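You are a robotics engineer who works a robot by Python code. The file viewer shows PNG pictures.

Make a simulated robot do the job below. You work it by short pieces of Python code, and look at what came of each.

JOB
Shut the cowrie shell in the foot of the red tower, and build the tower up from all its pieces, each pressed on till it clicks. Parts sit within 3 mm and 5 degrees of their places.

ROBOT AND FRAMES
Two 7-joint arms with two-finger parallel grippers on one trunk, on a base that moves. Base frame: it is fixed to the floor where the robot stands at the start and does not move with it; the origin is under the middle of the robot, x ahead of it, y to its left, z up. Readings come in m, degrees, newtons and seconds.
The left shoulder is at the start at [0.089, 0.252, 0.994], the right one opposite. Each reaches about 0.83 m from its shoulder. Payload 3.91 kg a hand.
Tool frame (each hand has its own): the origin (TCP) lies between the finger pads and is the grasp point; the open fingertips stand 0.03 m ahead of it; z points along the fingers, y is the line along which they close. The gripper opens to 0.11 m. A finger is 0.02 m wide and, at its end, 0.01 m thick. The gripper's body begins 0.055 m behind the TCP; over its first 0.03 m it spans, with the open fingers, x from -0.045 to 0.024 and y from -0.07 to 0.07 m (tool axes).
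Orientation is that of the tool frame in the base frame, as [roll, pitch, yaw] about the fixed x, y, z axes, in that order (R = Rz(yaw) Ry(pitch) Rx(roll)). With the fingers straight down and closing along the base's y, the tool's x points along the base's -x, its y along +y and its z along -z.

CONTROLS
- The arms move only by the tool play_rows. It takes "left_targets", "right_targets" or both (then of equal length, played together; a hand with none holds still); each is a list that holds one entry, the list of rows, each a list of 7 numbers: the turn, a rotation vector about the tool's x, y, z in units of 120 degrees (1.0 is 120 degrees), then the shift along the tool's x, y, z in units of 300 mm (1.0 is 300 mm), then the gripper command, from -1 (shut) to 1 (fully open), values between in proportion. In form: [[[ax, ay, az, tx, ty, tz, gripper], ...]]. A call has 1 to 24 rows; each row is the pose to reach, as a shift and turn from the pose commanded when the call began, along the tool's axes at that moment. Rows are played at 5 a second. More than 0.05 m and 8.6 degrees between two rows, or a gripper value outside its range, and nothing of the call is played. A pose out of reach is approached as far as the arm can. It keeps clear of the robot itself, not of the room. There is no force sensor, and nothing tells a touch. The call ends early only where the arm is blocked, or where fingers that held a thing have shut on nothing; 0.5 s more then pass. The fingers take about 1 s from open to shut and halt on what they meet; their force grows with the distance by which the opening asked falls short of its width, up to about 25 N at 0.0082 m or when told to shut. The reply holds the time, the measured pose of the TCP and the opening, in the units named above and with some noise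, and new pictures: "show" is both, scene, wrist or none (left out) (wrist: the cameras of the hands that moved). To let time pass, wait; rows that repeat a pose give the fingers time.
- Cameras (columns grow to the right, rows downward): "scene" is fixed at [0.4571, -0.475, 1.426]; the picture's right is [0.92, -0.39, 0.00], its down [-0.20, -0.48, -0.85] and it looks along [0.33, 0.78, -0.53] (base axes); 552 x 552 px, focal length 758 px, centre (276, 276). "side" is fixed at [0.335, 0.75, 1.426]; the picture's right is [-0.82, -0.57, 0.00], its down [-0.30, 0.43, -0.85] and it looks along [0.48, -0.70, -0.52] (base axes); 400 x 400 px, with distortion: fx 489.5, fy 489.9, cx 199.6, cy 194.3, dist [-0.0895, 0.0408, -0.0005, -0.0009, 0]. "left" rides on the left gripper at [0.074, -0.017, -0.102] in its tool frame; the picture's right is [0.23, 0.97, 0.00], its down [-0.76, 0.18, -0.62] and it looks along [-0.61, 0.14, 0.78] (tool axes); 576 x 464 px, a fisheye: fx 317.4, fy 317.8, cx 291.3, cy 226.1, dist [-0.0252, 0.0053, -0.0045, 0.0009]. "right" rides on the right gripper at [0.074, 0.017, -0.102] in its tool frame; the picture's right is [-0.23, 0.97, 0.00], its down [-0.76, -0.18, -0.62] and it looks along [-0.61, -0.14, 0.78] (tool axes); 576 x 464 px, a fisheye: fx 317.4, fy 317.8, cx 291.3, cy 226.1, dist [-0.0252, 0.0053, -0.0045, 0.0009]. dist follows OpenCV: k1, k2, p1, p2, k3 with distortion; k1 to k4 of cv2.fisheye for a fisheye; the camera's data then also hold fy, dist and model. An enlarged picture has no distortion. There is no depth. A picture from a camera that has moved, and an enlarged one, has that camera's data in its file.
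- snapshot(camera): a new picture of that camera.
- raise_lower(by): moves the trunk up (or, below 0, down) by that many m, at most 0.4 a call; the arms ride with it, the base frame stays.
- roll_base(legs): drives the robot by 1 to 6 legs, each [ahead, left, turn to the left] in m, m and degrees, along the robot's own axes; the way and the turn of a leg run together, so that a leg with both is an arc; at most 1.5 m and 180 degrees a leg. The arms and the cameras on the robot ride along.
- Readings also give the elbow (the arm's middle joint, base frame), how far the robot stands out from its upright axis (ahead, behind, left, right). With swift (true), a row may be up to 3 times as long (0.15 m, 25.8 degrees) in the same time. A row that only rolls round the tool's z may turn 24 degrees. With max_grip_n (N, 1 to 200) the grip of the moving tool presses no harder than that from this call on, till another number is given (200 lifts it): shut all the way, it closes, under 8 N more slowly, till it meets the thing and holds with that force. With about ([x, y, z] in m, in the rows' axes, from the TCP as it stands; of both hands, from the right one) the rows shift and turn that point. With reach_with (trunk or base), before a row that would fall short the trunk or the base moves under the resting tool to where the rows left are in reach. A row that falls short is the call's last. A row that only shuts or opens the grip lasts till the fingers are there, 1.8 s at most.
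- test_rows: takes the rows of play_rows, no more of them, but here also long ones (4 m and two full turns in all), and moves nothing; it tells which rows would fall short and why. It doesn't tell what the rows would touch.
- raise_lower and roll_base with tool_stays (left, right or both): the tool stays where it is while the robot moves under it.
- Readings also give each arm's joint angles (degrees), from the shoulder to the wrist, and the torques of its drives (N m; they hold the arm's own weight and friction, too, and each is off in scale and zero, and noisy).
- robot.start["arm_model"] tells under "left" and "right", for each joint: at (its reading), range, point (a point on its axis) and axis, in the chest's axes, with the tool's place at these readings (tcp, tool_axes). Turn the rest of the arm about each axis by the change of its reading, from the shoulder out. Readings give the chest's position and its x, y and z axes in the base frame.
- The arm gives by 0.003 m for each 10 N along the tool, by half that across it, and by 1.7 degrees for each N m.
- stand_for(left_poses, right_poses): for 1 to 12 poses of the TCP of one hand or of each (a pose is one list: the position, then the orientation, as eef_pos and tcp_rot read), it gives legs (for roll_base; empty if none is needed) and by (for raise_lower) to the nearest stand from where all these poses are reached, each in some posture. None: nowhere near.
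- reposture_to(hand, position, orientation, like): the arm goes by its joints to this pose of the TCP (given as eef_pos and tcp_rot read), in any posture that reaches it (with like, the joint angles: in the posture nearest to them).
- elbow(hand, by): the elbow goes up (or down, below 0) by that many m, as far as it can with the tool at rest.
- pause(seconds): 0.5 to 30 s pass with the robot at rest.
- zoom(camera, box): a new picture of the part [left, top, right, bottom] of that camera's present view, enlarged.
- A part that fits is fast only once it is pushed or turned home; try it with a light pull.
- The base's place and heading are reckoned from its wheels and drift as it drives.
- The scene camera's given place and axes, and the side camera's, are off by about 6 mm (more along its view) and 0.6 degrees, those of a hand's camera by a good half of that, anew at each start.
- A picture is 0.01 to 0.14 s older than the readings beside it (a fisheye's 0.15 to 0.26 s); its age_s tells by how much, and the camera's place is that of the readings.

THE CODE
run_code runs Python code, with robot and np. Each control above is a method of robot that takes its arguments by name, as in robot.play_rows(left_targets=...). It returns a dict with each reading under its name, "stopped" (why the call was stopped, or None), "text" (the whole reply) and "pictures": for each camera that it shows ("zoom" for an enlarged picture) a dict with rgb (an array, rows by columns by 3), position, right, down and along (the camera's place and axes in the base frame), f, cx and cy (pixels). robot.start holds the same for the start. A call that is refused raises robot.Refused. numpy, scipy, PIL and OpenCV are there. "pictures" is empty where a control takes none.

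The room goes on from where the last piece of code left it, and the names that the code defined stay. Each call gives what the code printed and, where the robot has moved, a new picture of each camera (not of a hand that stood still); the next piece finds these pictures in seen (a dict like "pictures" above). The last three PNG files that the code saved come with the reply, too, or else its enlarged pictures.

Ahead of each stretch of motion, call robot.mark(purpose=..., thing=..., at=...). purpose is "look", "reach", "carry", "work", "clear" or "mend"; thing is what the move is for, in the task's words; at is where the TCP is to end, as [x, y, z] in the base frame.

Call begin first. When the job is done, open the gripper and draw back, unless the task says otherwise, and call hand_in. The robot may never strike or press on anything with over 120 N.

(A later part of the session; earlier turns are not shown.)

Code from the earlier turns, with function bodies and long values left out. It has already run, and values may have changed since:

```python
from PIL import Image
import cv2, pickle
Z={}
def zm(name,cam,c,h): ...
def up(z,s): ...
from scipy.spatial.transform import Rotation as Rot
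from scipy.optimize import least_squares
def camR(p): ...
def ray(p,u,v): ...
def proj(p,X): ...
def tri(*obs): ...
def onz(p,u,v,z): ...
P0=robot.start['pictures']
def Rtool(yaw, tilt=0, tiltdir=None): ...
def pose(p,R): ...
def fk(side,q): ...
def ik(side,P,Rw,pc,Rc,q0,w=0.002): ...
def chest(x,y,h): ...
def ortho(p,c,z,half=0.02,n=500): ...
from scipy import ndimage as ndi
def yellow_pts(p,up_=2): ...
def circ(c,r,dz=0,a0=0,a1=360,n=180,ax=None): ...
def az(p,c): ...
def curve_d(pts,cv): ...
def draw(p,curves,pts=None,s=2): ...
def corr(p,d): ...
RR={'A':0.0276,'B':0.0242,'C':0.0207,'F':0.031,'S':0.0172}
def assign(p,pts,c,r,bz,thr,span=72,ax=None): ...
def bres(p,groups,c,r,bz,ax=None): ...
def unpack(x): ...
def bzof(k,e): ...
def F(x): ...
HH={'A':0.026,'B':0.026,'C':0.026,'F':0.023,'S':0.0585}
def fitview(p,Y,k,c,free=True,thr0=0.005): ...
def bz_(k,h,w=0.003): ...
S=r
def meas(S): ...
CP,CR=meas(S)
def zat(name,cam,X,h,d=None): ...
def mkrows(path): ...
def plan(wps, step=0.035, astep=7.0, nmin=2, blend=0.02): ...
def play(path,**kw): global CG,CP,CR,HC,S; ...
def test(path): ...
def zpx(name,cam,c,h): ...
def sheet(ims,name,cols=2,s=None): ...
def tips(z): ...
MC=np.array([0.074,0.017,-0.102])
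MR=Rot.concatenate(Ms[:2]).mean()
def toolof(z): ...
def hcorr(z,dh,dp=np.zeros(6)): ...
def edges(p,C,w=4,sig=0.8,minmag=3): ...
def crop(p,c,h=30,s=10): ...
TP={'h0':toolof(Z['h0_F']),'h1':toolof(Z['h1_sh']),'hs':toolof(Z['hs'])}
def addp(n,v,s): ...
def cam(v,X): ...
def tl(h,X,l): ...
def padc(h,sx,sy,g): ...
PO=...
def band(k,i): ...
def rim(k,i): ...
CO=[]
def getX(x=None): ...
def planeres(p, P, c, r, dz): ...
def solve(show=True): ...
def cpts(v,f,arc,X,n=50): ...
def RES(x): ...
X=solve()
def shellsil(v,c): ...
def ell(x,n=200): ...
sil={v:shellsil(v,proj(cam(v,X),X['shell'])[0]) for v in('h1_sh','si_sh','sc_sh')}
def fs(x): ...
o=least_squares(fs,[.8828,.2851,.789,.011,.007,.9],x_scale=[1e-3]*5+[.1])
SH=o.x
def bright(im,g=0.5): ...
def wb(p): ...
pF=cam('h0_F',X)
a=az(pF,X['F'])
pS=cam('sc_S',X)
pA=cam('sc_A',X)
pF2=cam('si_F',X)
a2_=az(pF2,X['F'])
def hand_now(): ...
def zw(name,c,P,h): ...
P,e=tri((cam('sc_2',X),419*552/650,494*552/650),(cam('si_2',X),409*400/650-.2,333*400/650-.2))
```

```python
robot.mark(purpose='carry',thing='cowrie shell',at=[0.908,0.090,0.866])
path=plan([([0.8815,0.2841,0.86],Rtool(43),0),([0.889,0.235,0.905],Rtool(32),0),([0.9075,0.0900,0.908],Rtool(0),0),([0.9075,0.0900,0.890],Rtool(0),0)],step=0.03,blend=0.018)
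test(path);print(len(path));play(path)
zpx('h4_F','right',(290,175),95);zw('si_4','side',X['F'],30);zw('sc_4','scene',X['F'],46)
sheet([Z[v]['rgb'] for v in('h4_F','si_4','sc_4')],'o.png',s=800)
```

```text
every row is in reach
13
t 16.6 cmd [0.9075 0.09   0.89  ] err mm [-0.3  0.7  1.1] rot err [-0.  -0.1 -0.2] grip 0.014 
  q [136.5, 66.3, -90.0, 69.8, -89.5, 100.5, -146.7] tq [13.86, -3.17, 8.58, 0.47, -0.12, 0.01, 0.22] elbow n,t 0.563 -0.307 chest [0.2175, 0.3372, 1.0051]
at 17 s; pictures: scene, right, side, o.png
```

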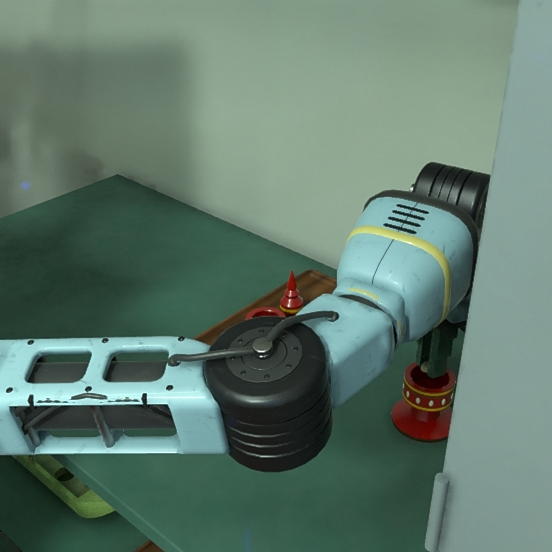

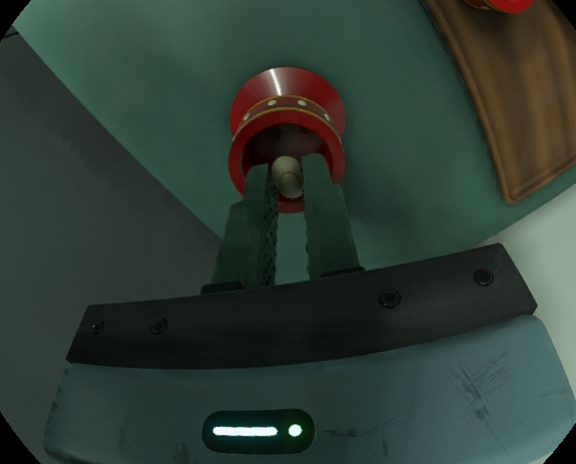

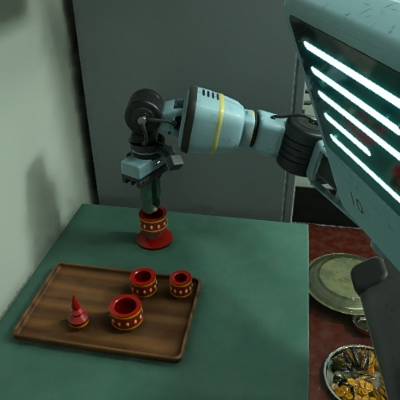

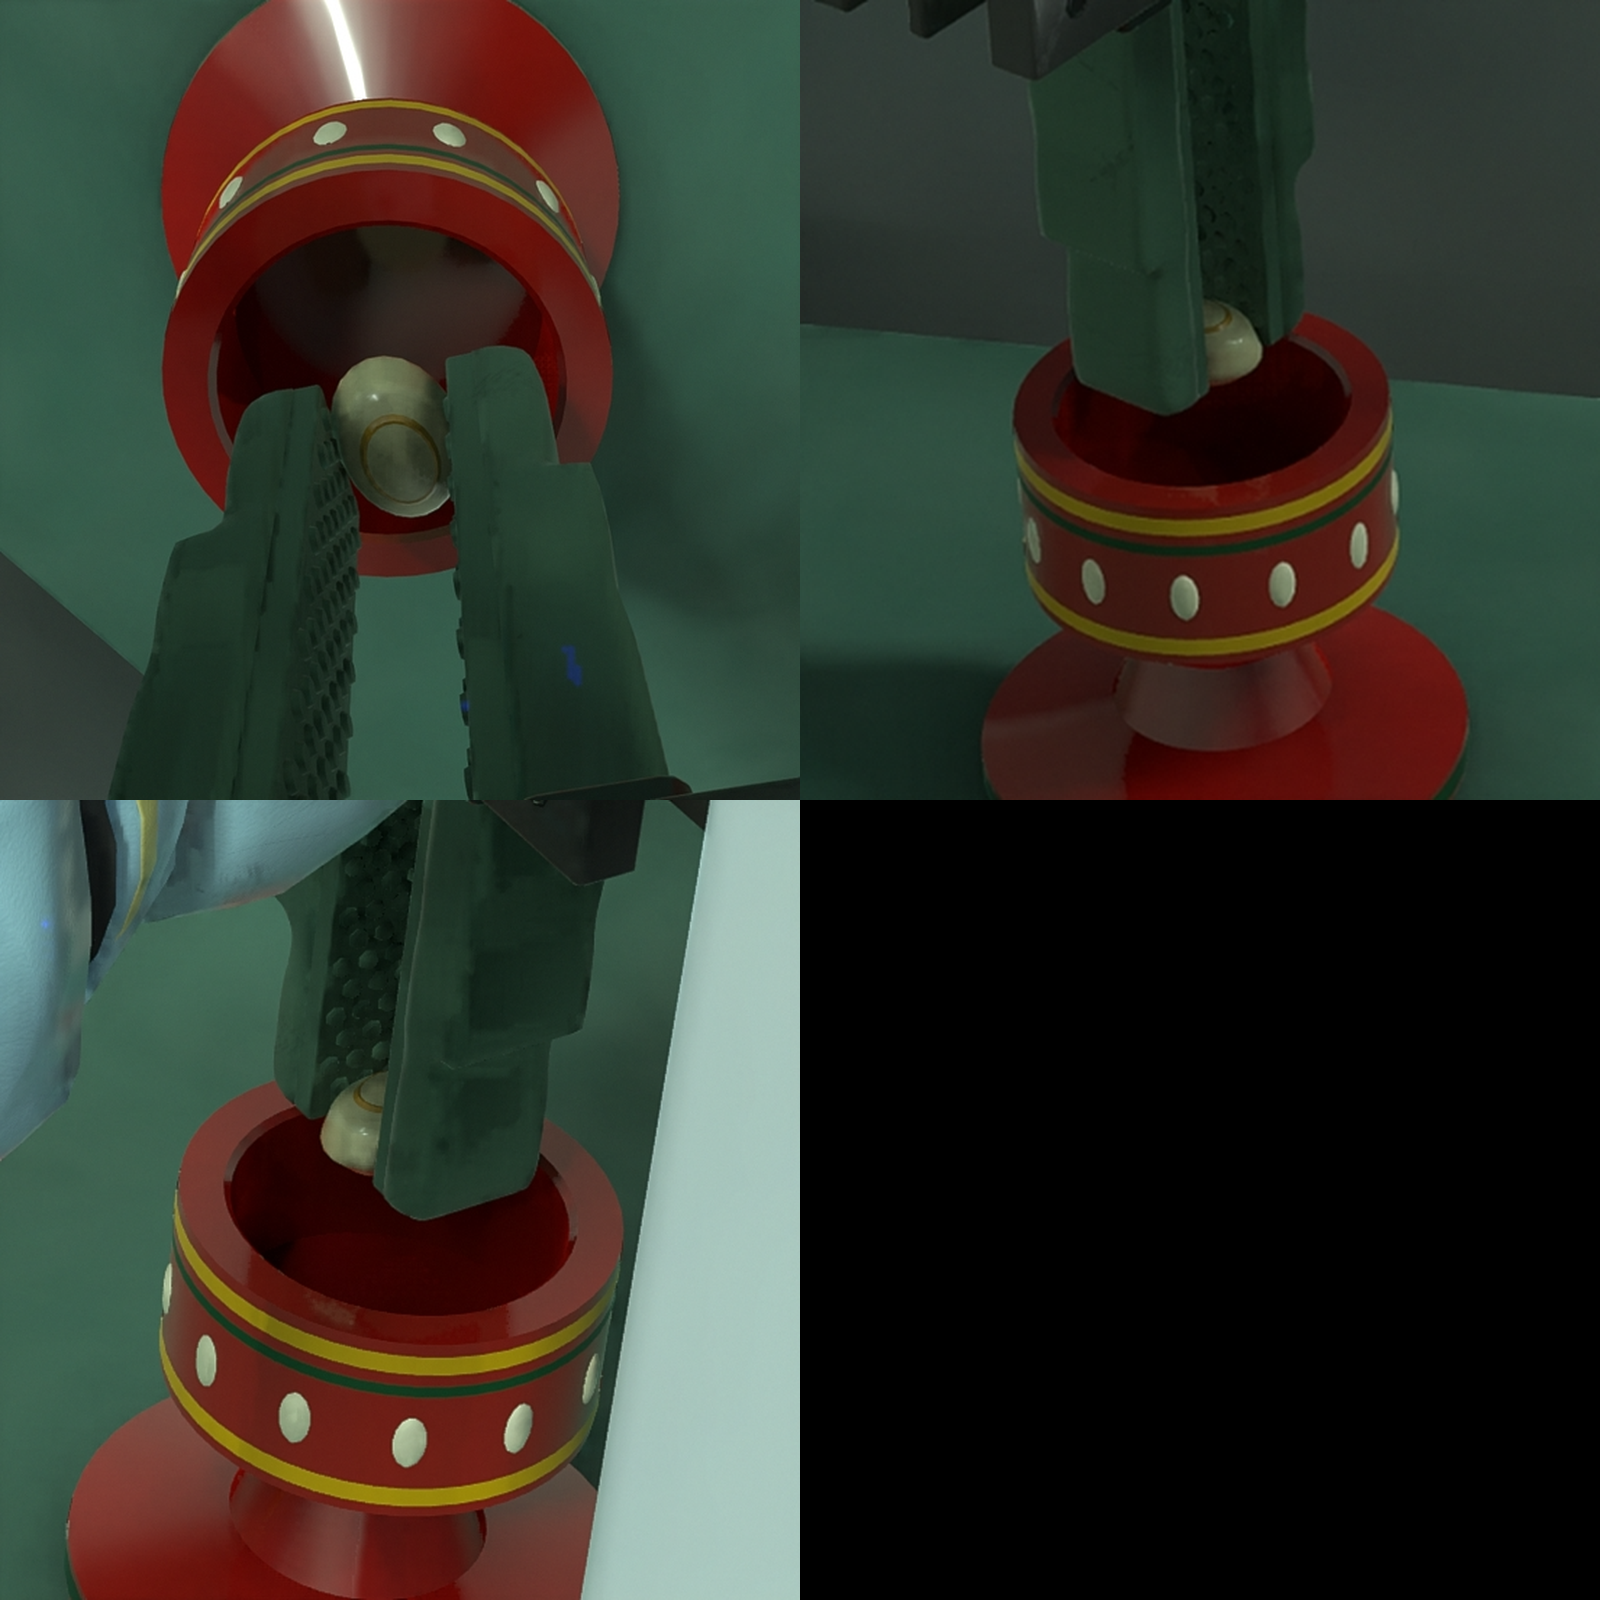

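```python
def hpose(z):
    (p,R),(pc_,Rc_)=z['tcp'],toolof(z);return 0.75*p+0.25*pc_,Rot.concatenate([R,R,Rc_]).mean()
def hcorr(z,dh,dp=np.zeros(6)):
    p,R=z['tp'] if 'tp' in z else (hpose(z) if 'tcp' in z else toolof(z))
    R=Rot.from_rotvec(dp[3:])*R;p=p+dp[:3];q=dict(z)
    q['position']=p+R.apply(MC+dh[:3]);M=(R*Rot.from_rotvec(dh[3:])*MR).as_matrix();q['right'],q['down'],q['along']=M.T;return q
def newh(h,v,s=.001):
    TP[h]=hpose(Z[v])
    for k in Z:
        if k.split('_')[0]==h: Z[k]['tp']=TP[h]
    addp(h,np.zeros(6),[s]*3+[.002]*3)
newh('h0','h0_F');newh('h1','h1_sh');newh('h2','h2_sh');newh('h4','h4_F')
def sc(u,v,w,W=800): return ((u+.5)*w/W-.5,(v+.5)*w/W-.5)
PO+=[('sc_2',padc('h2',1,-1,.029),sc(419,494,552,650),2),('si_2',padc('h2',1,-1,.029),sc(409,333,400,650),1.5),('h2_sh',lambda X:X['shell'],sc(325,284.5,576,650),1),
('h2_sh',padc('h2',1,-1,.029),sc(160,210,576,650),1.5),('h2_sh',padc('h2',1,1,.029),sc(453,148,576,650),1.5),
('si_4',padc('h4',1,1,.014),sc(409,391,400),1.5),('si_4',padc('h4',1,-1,.014),sc(468,343,400),1.5),('sc_4',padc('h4',1,1,.014),sc(315,317,552),1.5),('sc_4',padc('h4',1,-1,.014),sc(374,387,552),1.5),
('h4_F',padc('h4',1,-1,.014),sc(320,387,576),1.5),('h4_F',padc('h4',1,1,.014),sc(446,358,576),1.5)]
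X=solve(False)
def bz_(k,h,w=0.003):
    return [-h,-h-0.0037] if k=='S' else [-.0023,-.0023-w,-.0023-h,-.0023-h-w]
HH['S']=0.0581
p=cam('h4_F',X);c,r,h,g,e=fitview(p,yellow_pts(p,3),'F',X['F'],free=False,thr0=0.003);print(c,X['F'],e,[len(x) for x in g])
Image.fromarray(draw(wb(p),[cpts('h4_F',rim('F',i),(0,360),X) for i in(0,1)]+[cpts('h4_F',band('F',i),(-60,60),X,20) for i in range(4)])).save('o.png')
for h in('h0','h1','h2','h4'): print(h,X[h],tl(h,X,[0,0,0.03]))
print(X['hand'],X['pad'])
```

```text
[0.9083 0.0891 0.8497] [0.9085 0.0895 0.8497] 0.31128378819304775 [216, 219, 220, 224]
h0 [-0.      0.0004 -0.0004 -0.0002 -0.0002  0.0035] [0.5573 0.4565 1.1141]
h1 [-0.0008 -0.0002  0.0002  0.0005 -0.0004 -0.0032] [0.8798 0.2828 0.8376]
h2 [ 0.0002 -0.      0.0007 -0.0001 -0.      0.    ] [0.8828 0.2848 0.788 ]
h4 [ 0.0007 -0.0002 -0.0005  0.0001 -0.0001 -0.0002] [0.9084 0.0908 0.8602]
[-0.0006 -0.0001  0.0013 -0.0033 -0.0033 -0.0034] [0.0094 0.0009]
at 17 s; pictures: o.png
```

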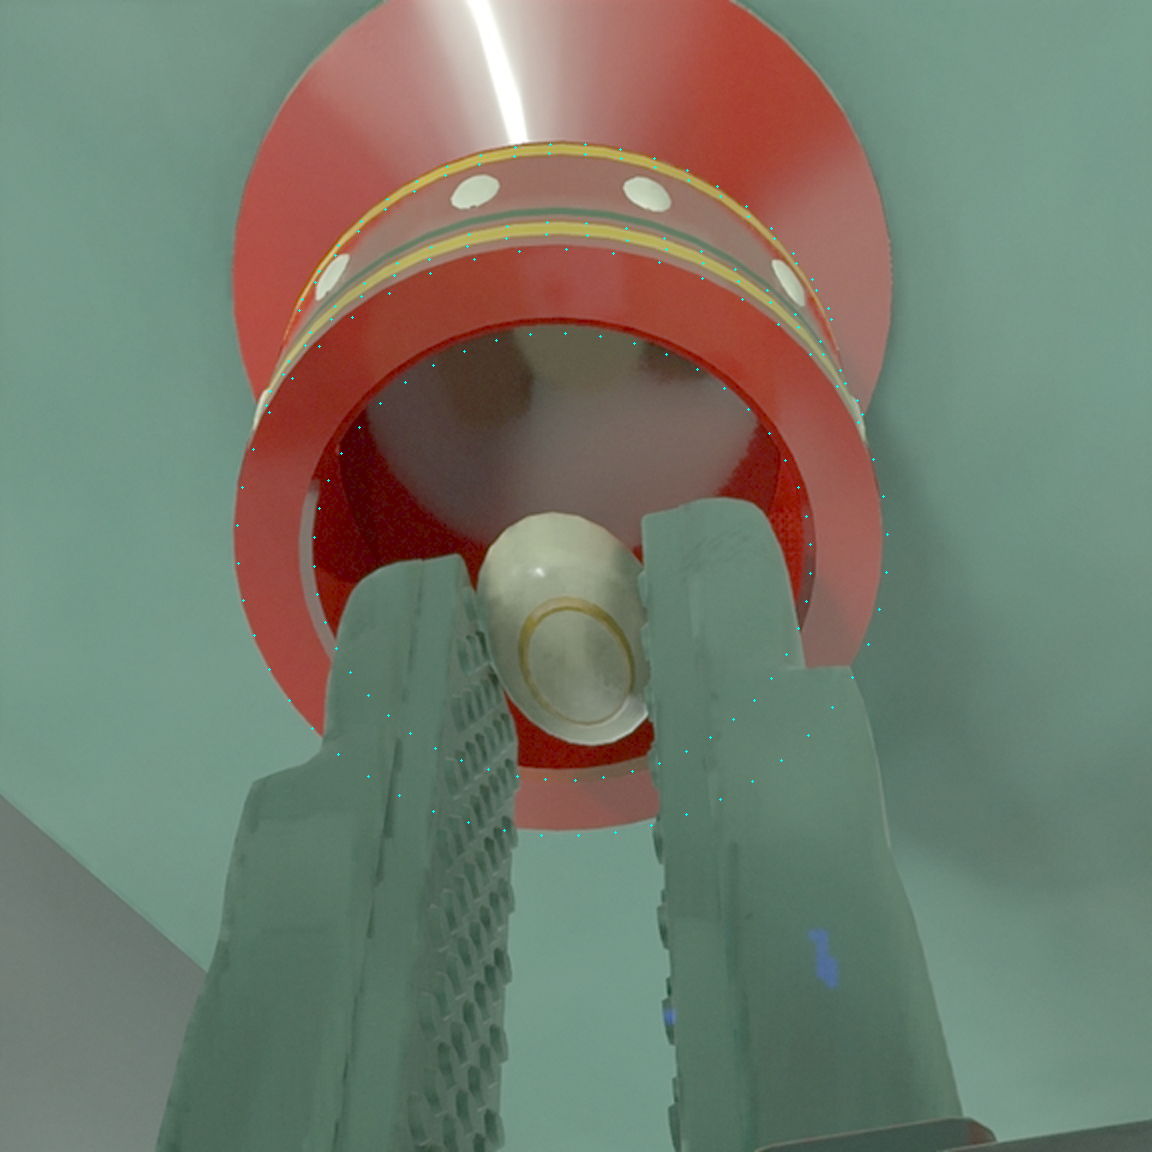

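```python
for i,gg in enumerate(g): CO.append(['h4_F',band('F',i),0,gg[::3]])
play(plan([([0.9075,0.0884,0.885],Rtool(0),0),([0.9075,0.0884,0.8630],Rtool(0),0)],step=0.008,blend=0.002))
def footchk(tag,show=True):
    out=[]
    for v,c,h in((f'si_{tag}','side',30),(f'sc_{tag}','scene',46)):
        zw(v,c,X['F'],h);p=cam(v,X);cc,_,_,g,e=fitview(p,yellow_pts(p,3),'F',X['F'],free=False,thr0=0.003);print(v,'foot',cc,round(e,2))
    v=f'h{tag}_F';zpx(v,'right',(290,190),105);p=cam(v,X);cc,_,_,g,e=fitview(p,yellow_pts(p,3),'F',X['F'],free=False,thr0=0.003);print('hand: foot - tcp',cc-hpose(Z[v])[0],round(e,2))
    sheet([bright(Z[v]['rgb'],0.7) for v in(f'h{tag}_F',f'si_{tag}',f'sc_{tag}')],'o.png',cols=3,s=600)
footchk(5)
```

```text
t 17.9 cmd [0.9075 0.0884 0.863 ] err mm [-1.   1.   1.2] rot err [-0.   0.  -0.2] grip 0.014 
  q [133.6, 67.2, -90.3, 71.1, -89.5, 97.3, -146.3] tq [14.06, -3.87, 8.97, -0.33, -0.14, 0.01, 0.16] elbow n,t 0.56 -0.312 chest [0.2175, 0.3371, 1.0051]
si_5 foot [0.9083 0.0896 0.8497] 0.16
sc_5 foot [0.9085 0.0894 0.8497] 0.3
hand: foot - tcp [ 0.0012 -0.0013 -0.0142] 0.4
at 18 s; pictures: scene, right, side, o.png
```

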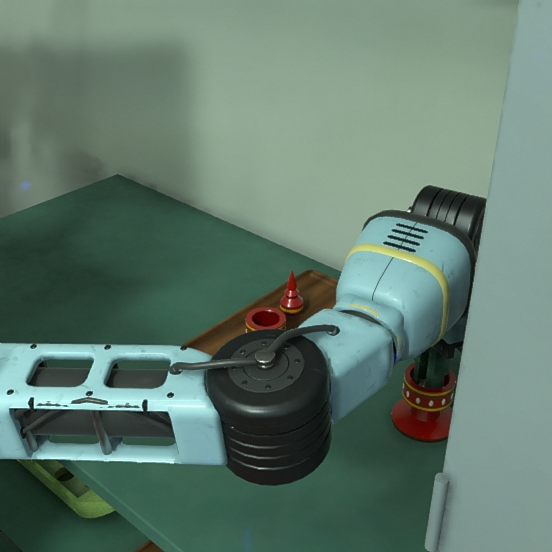

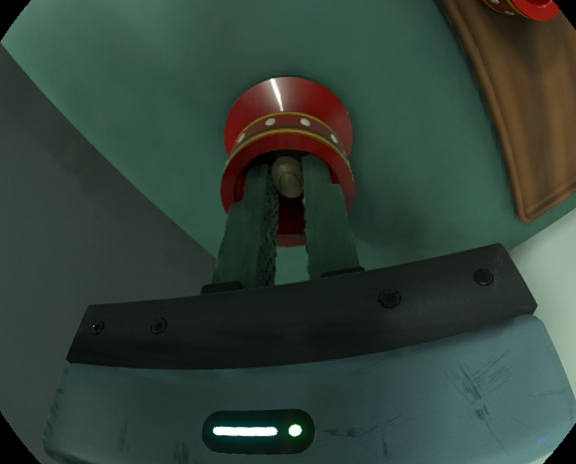

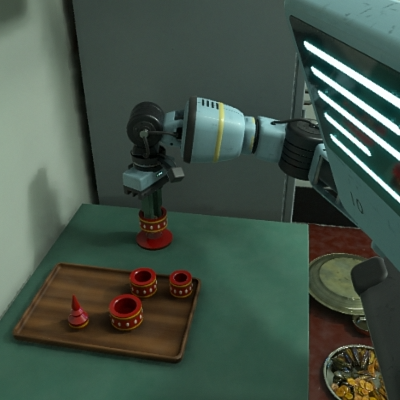

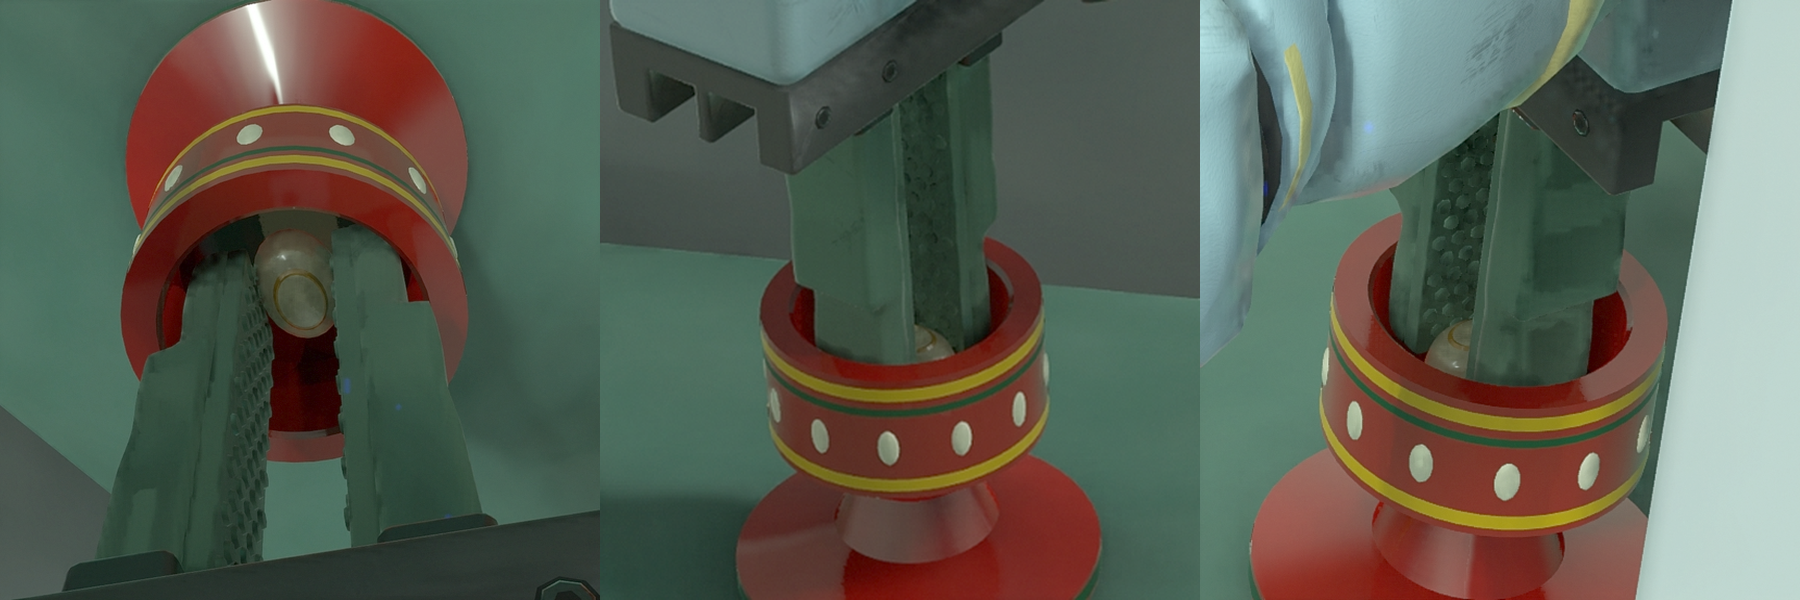

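```python
robot.mark(purpose='clear',thing='cowrie shell',at=[0.908,0.089,0.90])
play([(CP,CR,0.018)])
footchk(6)
```

```text
t 18.5 cmd [0.9075 0.0884 0.863 ] err mm [-1.   1.1  1.3] rot err [-0.  -0.1 -0.1] grip 0.0178 
  q [133.6, 67.2, -90.3, 71.1, -89.5, 97.3, -146.3] tq [13.96, -2.87, 8.75, -0.07, -0.04, 0.05, 0.08] elbow n,t 0.56 -0.312 chest [0.2175, 0.3372, 1.0051]
si_6 foot [0.9079 0.0905 0.8497] 0.15
sc_6 foot [0.908  0.0903 0.8497] 0.3
hand: foot - tcp [ 0.0008 -0.     -0.0143] 0.33
at 19 s; pictures: scene, right, side, o.png
```

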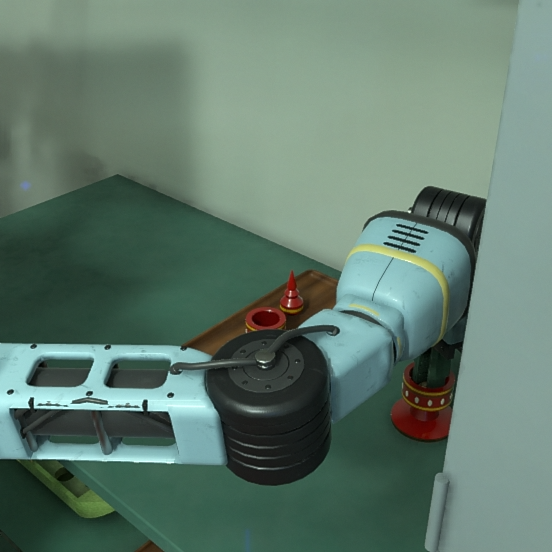

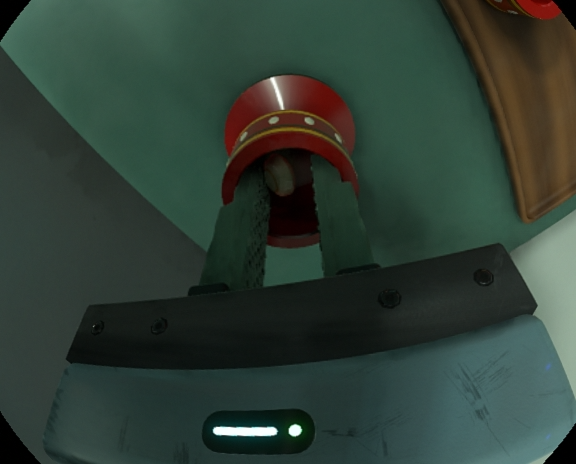

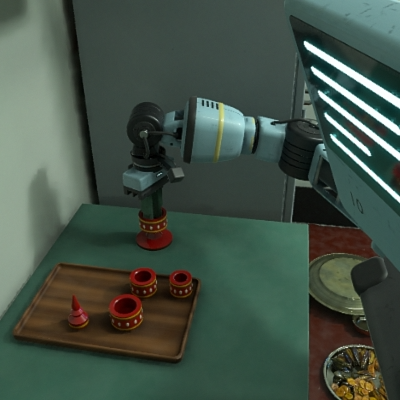

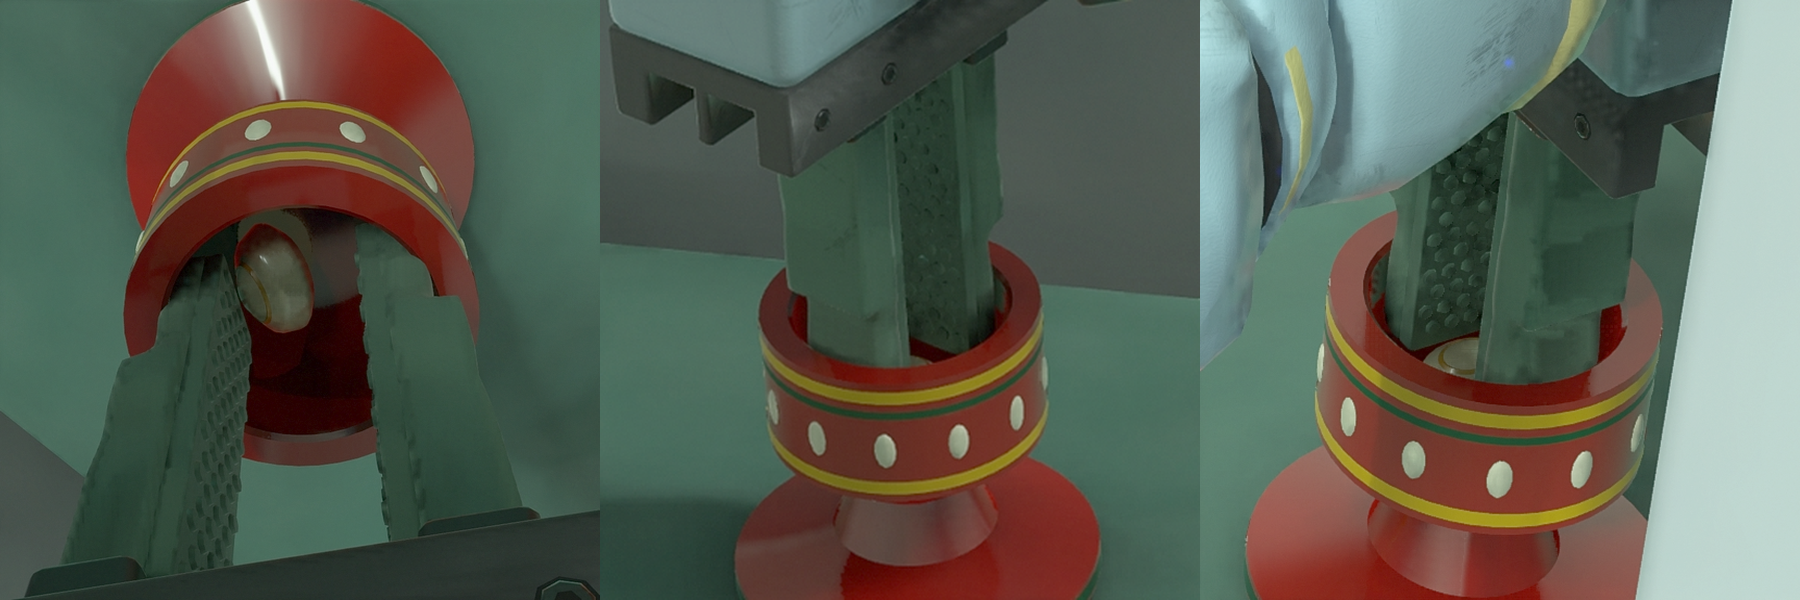

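```python
play(plan([([0.9072,0.0888,0.897],Rtool(0),0.018)],step=0.009))
footchk(7)
print([(Z[k]['f'],Z[k]['cx'],Z[k]['cy']) for k in('h5_F','h6_F','h7_F')])
```

```text
t 20.0 cmd [0.9072 0.0888 0.897 ] err mm [-1.7  2.1 -0.4] rot err [-0.  -0.1 -0.1] grip 0.0178 
  q [136.6, 66.3, -88.7, 69.8, -89.9, 101.8, -146.6] tq [14.12, -4.4, 9.27, -0.53, -0.05, 0.05, 0.13] elbow n,t 0.559 -0.311 chest [0.2174, 0.3372, 1.0051]
si_7 foot [0.9079 0.0905 0.8497] 0.13
sc_7 foot [0.908  0.0903 0.8497] 0.27
hand: foot - tcp [ 0.0019 -0.0007 -0.0468] 0.47
[(772.4, 291.8, 392.4), (772.4, 291.8, 392.4), (772.4, 291.8, 392.4)]
at 20 s; pictures: scene, right, side, o.png
```

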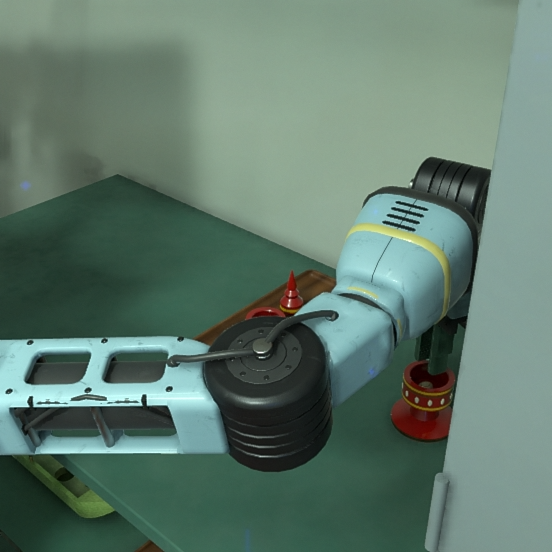

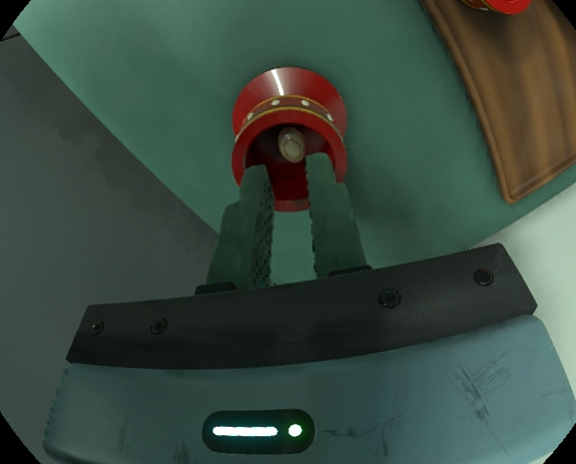

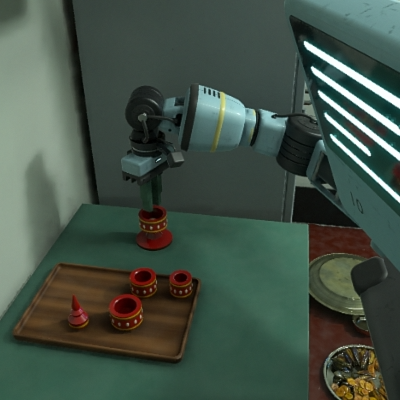

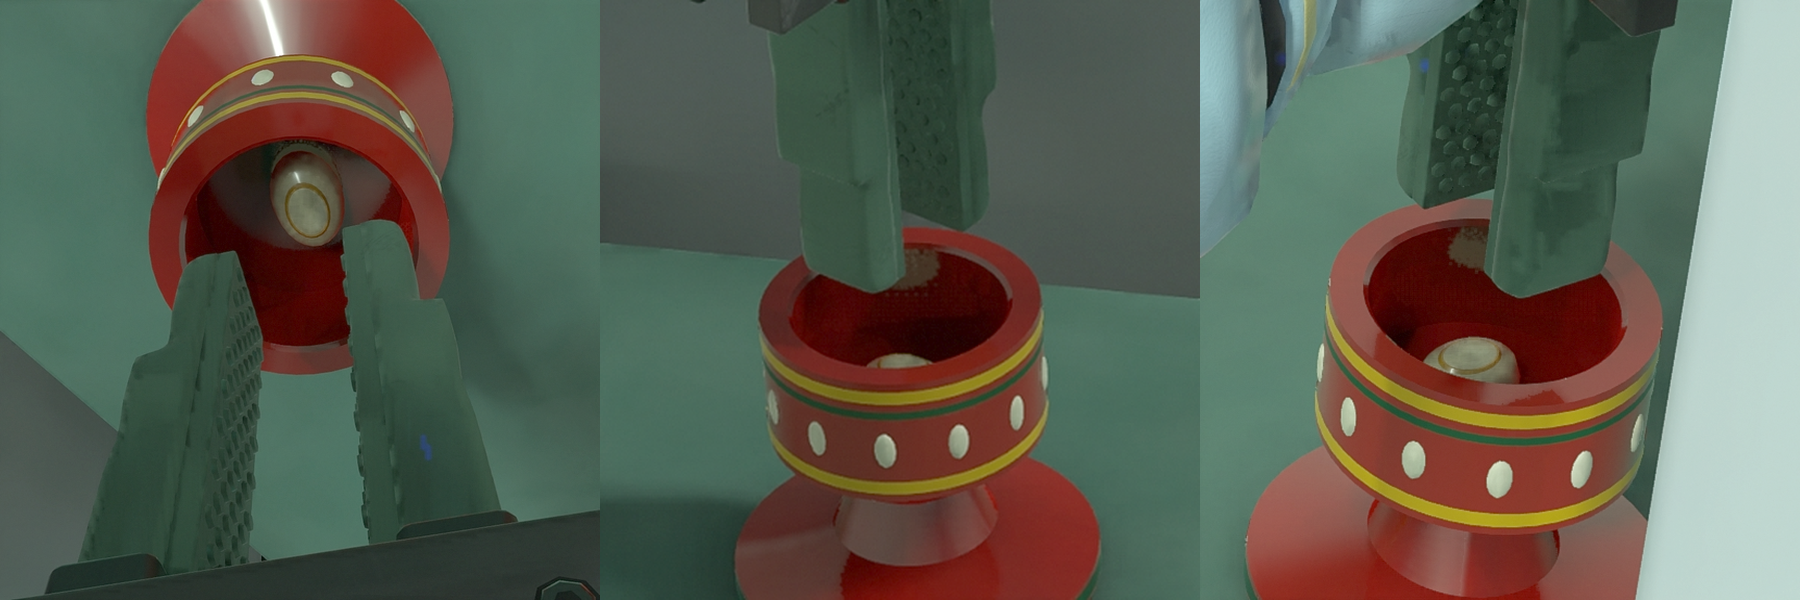

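```python
FT=np.array([0.908,0.0904,0.8497]);print({k:X[k] for k in 'ABCS'})
gA=np.r_[X['A'][:2],0.8275]
robot.mark(purpose='reach',thing='widest piece of the red tower',at=gA.tolist())
path=plan([([0.895,0.112,0.903],Rtool(-1),0.022),(gA+[0,0,0.062],Rtool(-12),0.072),(gA,Rtool(-12),0.072)],step=0.032,blend=0.02)
test(path);print(len(path));play(path)
def handfit(v,k,c0,box=((290,190),105)):
    if v not in Z: zpx(v,'right',*box)
    p=cam(v,X);cc,_,_,g,e=fitview(p,yellow_pts(p,3),k,c0,free=False,thr0=0.005);P,R=hpose(Z[v])
    print('hand:',k,cc,'in tool mm',(R.inv().apply(cc-P)*1000).round(1),round(e,2),[len(x) for x in g]);return cc,p
cc,p=handfit('h8_A','A',X['A'])
Image.fromarray(draw(p,[circ(cc,RR['A']-w,0,n=40) for w in(.0004,.0073)])).save('o.png')
```

```text
{'A': array([0.7924, 0.3125, 0.8258]), 'B': array([0.816 , 0.2365, 0.8258]), 'C': array([0.7556, 0.2007, 0.8259]), 'S': array([0.8576, 0.3655, 0.8574])}
every row is in reach
14
t 23.3 cmd [0.7924 0.3125 0.8275] err mm [-0.5 -1.1  0.5] rot err [-0.04 -0.2   0.3 ] grip 0.073 
  q [130.3, 52.1, -91.7, 95.7, -87.5, 91.4, -94.9] tq [16.6, -1.4, 9.73, 0.17, -0.14, -0.03, 0.15] elbow n,t 0.625 -0.251 chest [0.2166, 0.3383, 1.0053]
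hand: A [0.7919 0.3116 0.8258] in tool mm [ 0.2 -0.3  2.1] 1.1 [354, 375, 287, 275]
at 23 s; pictures: scene, right, side, o.png
```

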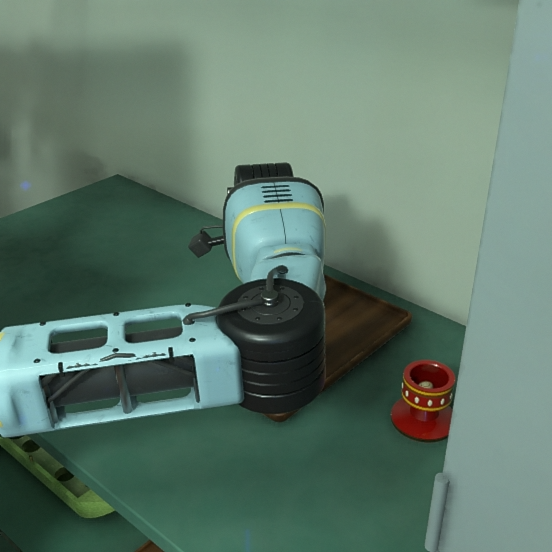

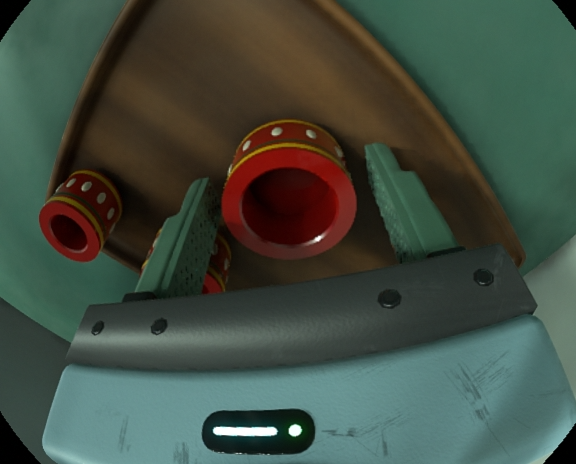

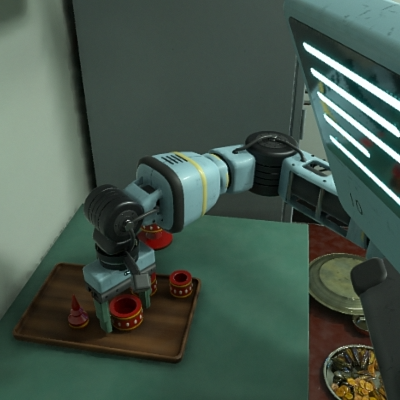

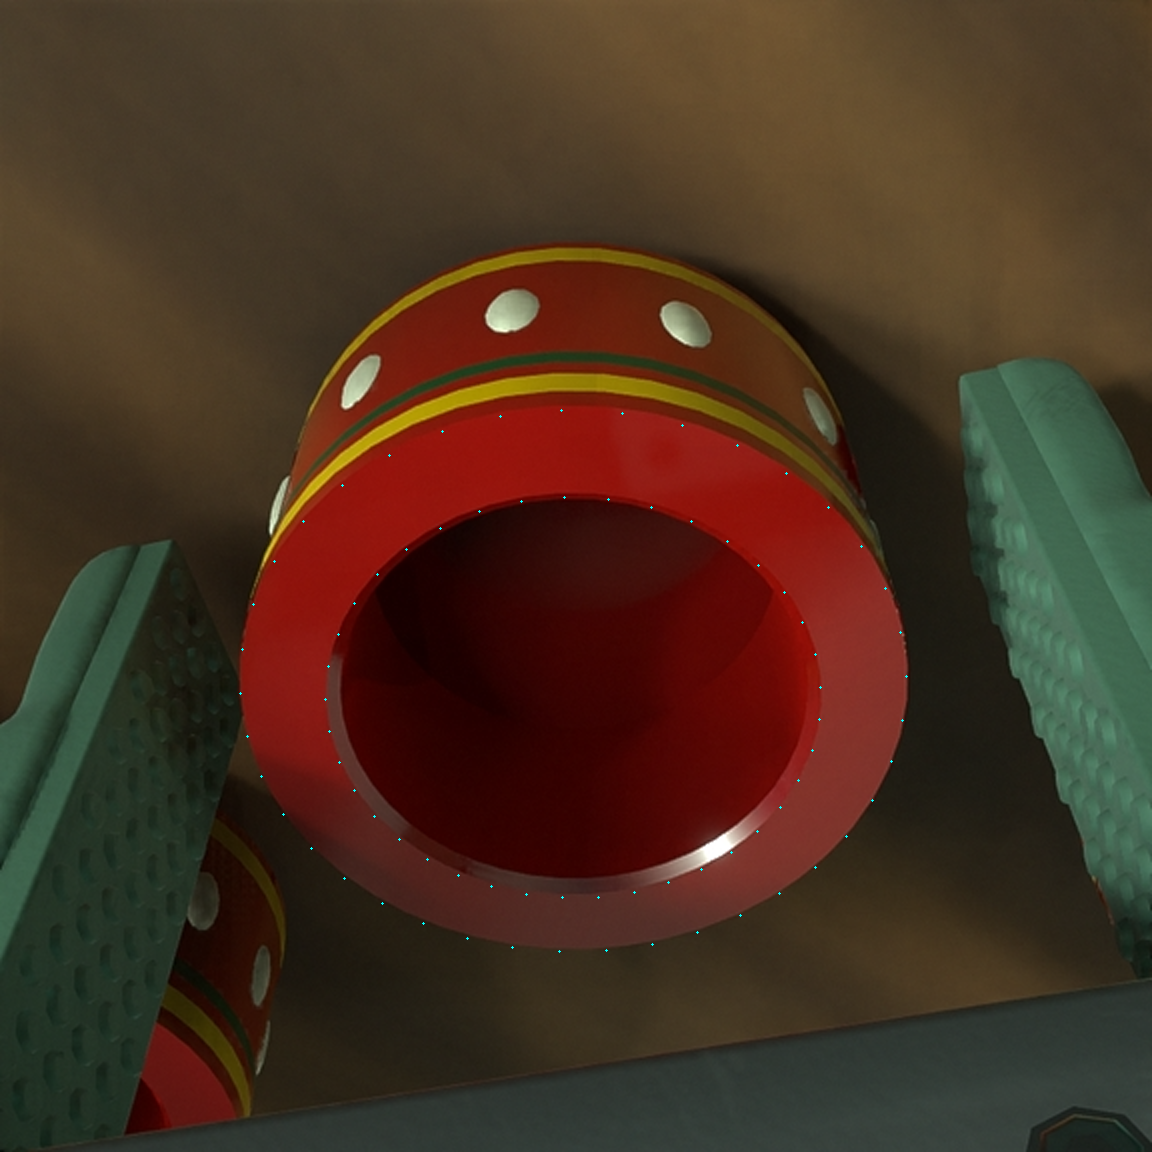

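```python
play([(CP,CR,0.0)],max_grip_n=200)
if 0.050<S['right_grip_width']<0.057:
    robot.mark(purpose='carry',thing='widest piece of the red tower',at=[0.908,0.090,0.885])
    hv=np.array([0.9075,0.0895,0.8975])
    path=plan([(gA+[0,0,0.055],Rtool(-12),0),([0.815,0.268,0.915],Rtool(-10),0),(hv+[0,0,0.022],Rtool(0),0),(hv,Rtool(0),0)],step=0.03,blend=0.018)
    print(len(path));play(path)
def look(tag,P):
    zw(f'si_{tag}','side',P,33);zw(f'sc_{tag}','scene',P,50);zpx(f'h{tag}_T','right',(290,175),105)
    return [f'h{tag}_T',f'si_{tag}',f'sc_{tag}']
vs=look(9,FT+[0,0,0.005]);sheet([bright(Z[v]['rgb'],0.7) for v in vs],'o.png',cols=3,s=600)
```

```text
t 24.3 cmd [0.7924 0.3125 0.8275] err mm [-0.4 -1.   0.4] rot err [-0.04 -0.2   0.3 ] grip 0.0544 
  q [130.3, 52.1, -91.6, 95.7, -87.5, 91.4, -94.9] tq [16.27, -1.38, 9.69, -0.69, -0.07, 0.06, 0.19] elbow n,t 0.625 -0.251 chest [0.2167, 0.3383, 1.0053]
16
t 27.9 cmd [0.9075 0.0895 0.8975] err mm [ 1.4  1.1 -0.7] rot err [-0.1  0.1 -0.1] grip 0.0544 
  q [136.7, 65.9, -89.3, 69.0, -89.7, 101.4, -147.1] tq [14.72, -4.58, 9.6, 0.5, 0.0, 0.01, 0.24] elbow n,t 0.561 -0.306 chest [0.2167, 0.3385, 1.0064]
at 28 s; pictures: scene, right, side, o.png
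```

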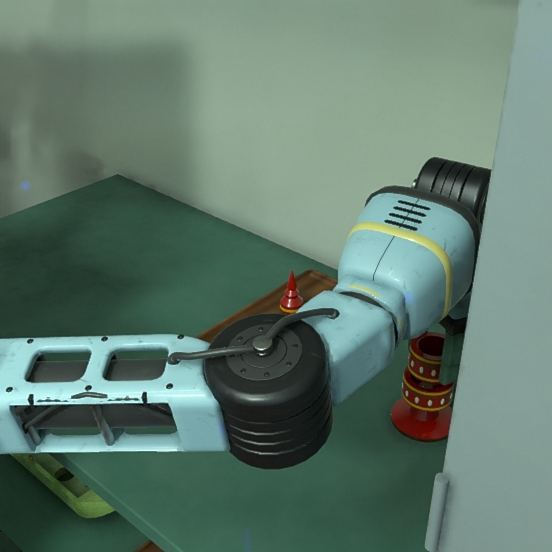

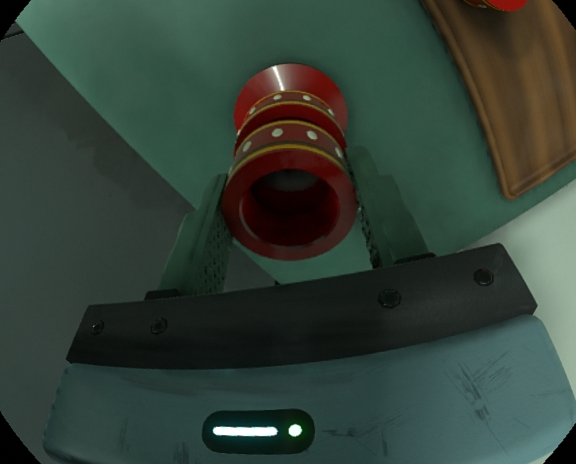

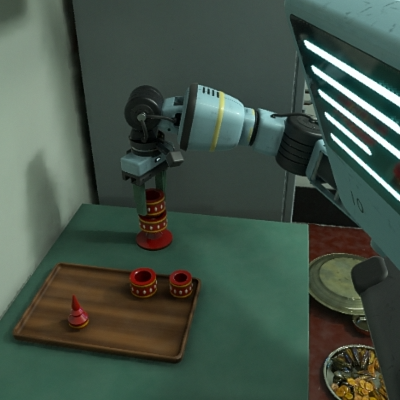

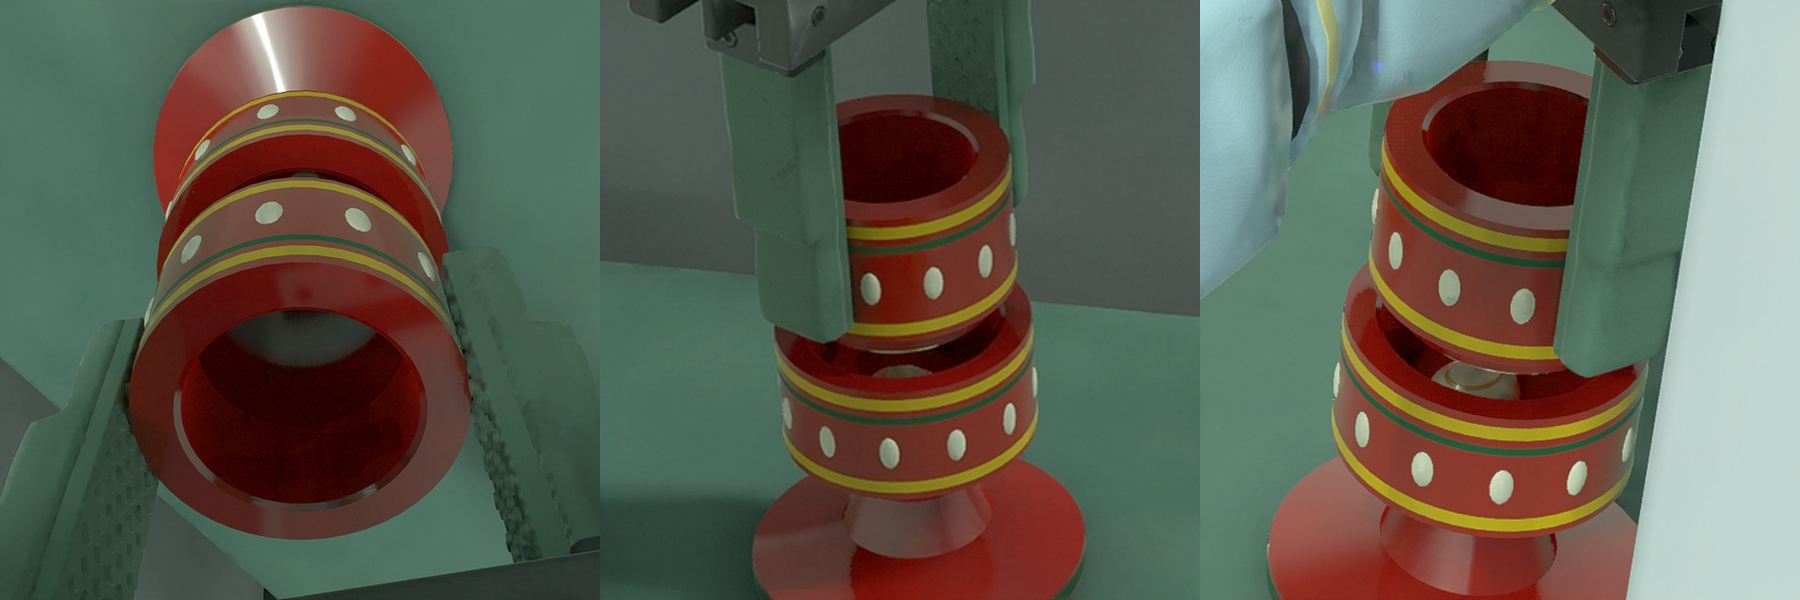

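```python
def multifit(vs,init,tilt=True,show=True,pr=True):
    ks=list(init);cams=[cam(v,X) for v in vs];Y=[yellow_pts(p,3) for p in cams]
    x=np.r_[np.concatenate([np.r_[init[k],0,0] for k in ks]),np.zeros(3)];x0=x.copy()
    def cc(i,x): return corr(cams[i],np.r_[x[-3:],0,0,0]) if Z[vs[i]]['cam']=='right' else cams[i]
    for it,thr in enumerate((0.004,0.003,0.0025,0.0012,0.0008,0.0005)):
        mid=it<3;B={k:(np.reshape(bz_(k,HH[k]),(-1,2)).mean(1) if mid else bz_(k,HH[k])) for k in ks};Gs={}
        for i in range(len(vs)):
            p=cc(i,x);D=[];lab=[]
            for j,k in enumerate(ks):
                c=x[5*j:5*j+3];a=az(p,c);sp=55 if Z[vs[i]]['cam']=='right' else 74
                for n,dz in enumerate(B[k]):
                    s_,d,ii=curve_d(Y[i],proj(p,circ(c,RR[k],dz,a-sp,a+sp,200,x[5*j+3:5*j+5])));d[(ii<=1)|(ii>=198)]=1e3;D.append(d);lab.append((k,n))
            D=np.array(D);jm=D.argmin(0);scl=p['f']/((x[:3]-p['position'])@p['along']);ok=D.min(0)<max(thr*scl*(0.7 if Z[vs[i]]['cam']=='right' else 1),1.3)
            for k in ks: Gs[i,k]=[Y[i][ok&(jm==lab.index((k,n)))][::2] for n in range(len(B[k]))]
        def f(x):
            r=[(x-x0)*np.r_[np.tile([100,100,100]+[1e4 if (mid or not tilt) else 30]*2,len(ks)),100,100,100]]
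            for i in range(len(vs)):
                for j,k in enumerate(ks):
                    if sum(len(g) for g in Gs[i,k]): r.append(bres(cc(i,x),Gs[i,k],x[5*j:5*j+3],RR[k],B[k],x[5*j+3:5*j+5])*(0.4 if Z[vs[i]]['cam']=='right' else 1))
            return np.concatenate(r)
        o=least_squares(f,x,x_scale=1e-3,loss='linear' if mid else 'soft_l1',f_scale=0.5,max_nfev=12);x=o.x
    out={k:x[5*j:5*j+5] for j,k in enumerate(ks)}
    if pr:
        for k in ks: print(k,out[k][:3],'tilt',np.degrees(out[k][3:]).round(2),'pts',[sum(len(g) for g in Gs[i,k]) for i in range(len(vs))])
        for a,b in zip(ks,ks[1:]): print(b,'-',a,'mm',((out[b][:3]-out[a][:3])*1000).round(2))
        print('rms',np.std(o.fun).round(2),'hand shift',(x[-3:]*1000).round(1))
    if show: sheet([draw(dict(cc(i,x),rgb=bright(cams[i]['rgb'],0.7)),[circ(out[k][:3],RR[k],dz,az(cams[i],out[k][:3])-70,az(cams[i],out[k][:3])+70,12,out[k][3:]) for k in ks for dz in bz_(k,HH[k])]) for i in range(len(vs))],'o.png',cols=len(vs),s=650)
    return out
M9=multifit(vs,{'F':FT,'A':meas(S)[0]-[0,0,.002]})
```

```text
F [0.9081 0.0905 0.8495] tilt [-0.05  0.07] pts [355, 339, 564]
A [0.9093 0.0898 0.8938] tilt [-0.18  0.36] pts [481, 225, 362]
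A - F mm [ 1.24 -0.69 44.3 ]
rms 0.23 hand shift [ 0.1 -0.9 -1.2]
at 28 s; pictures: o.png
```

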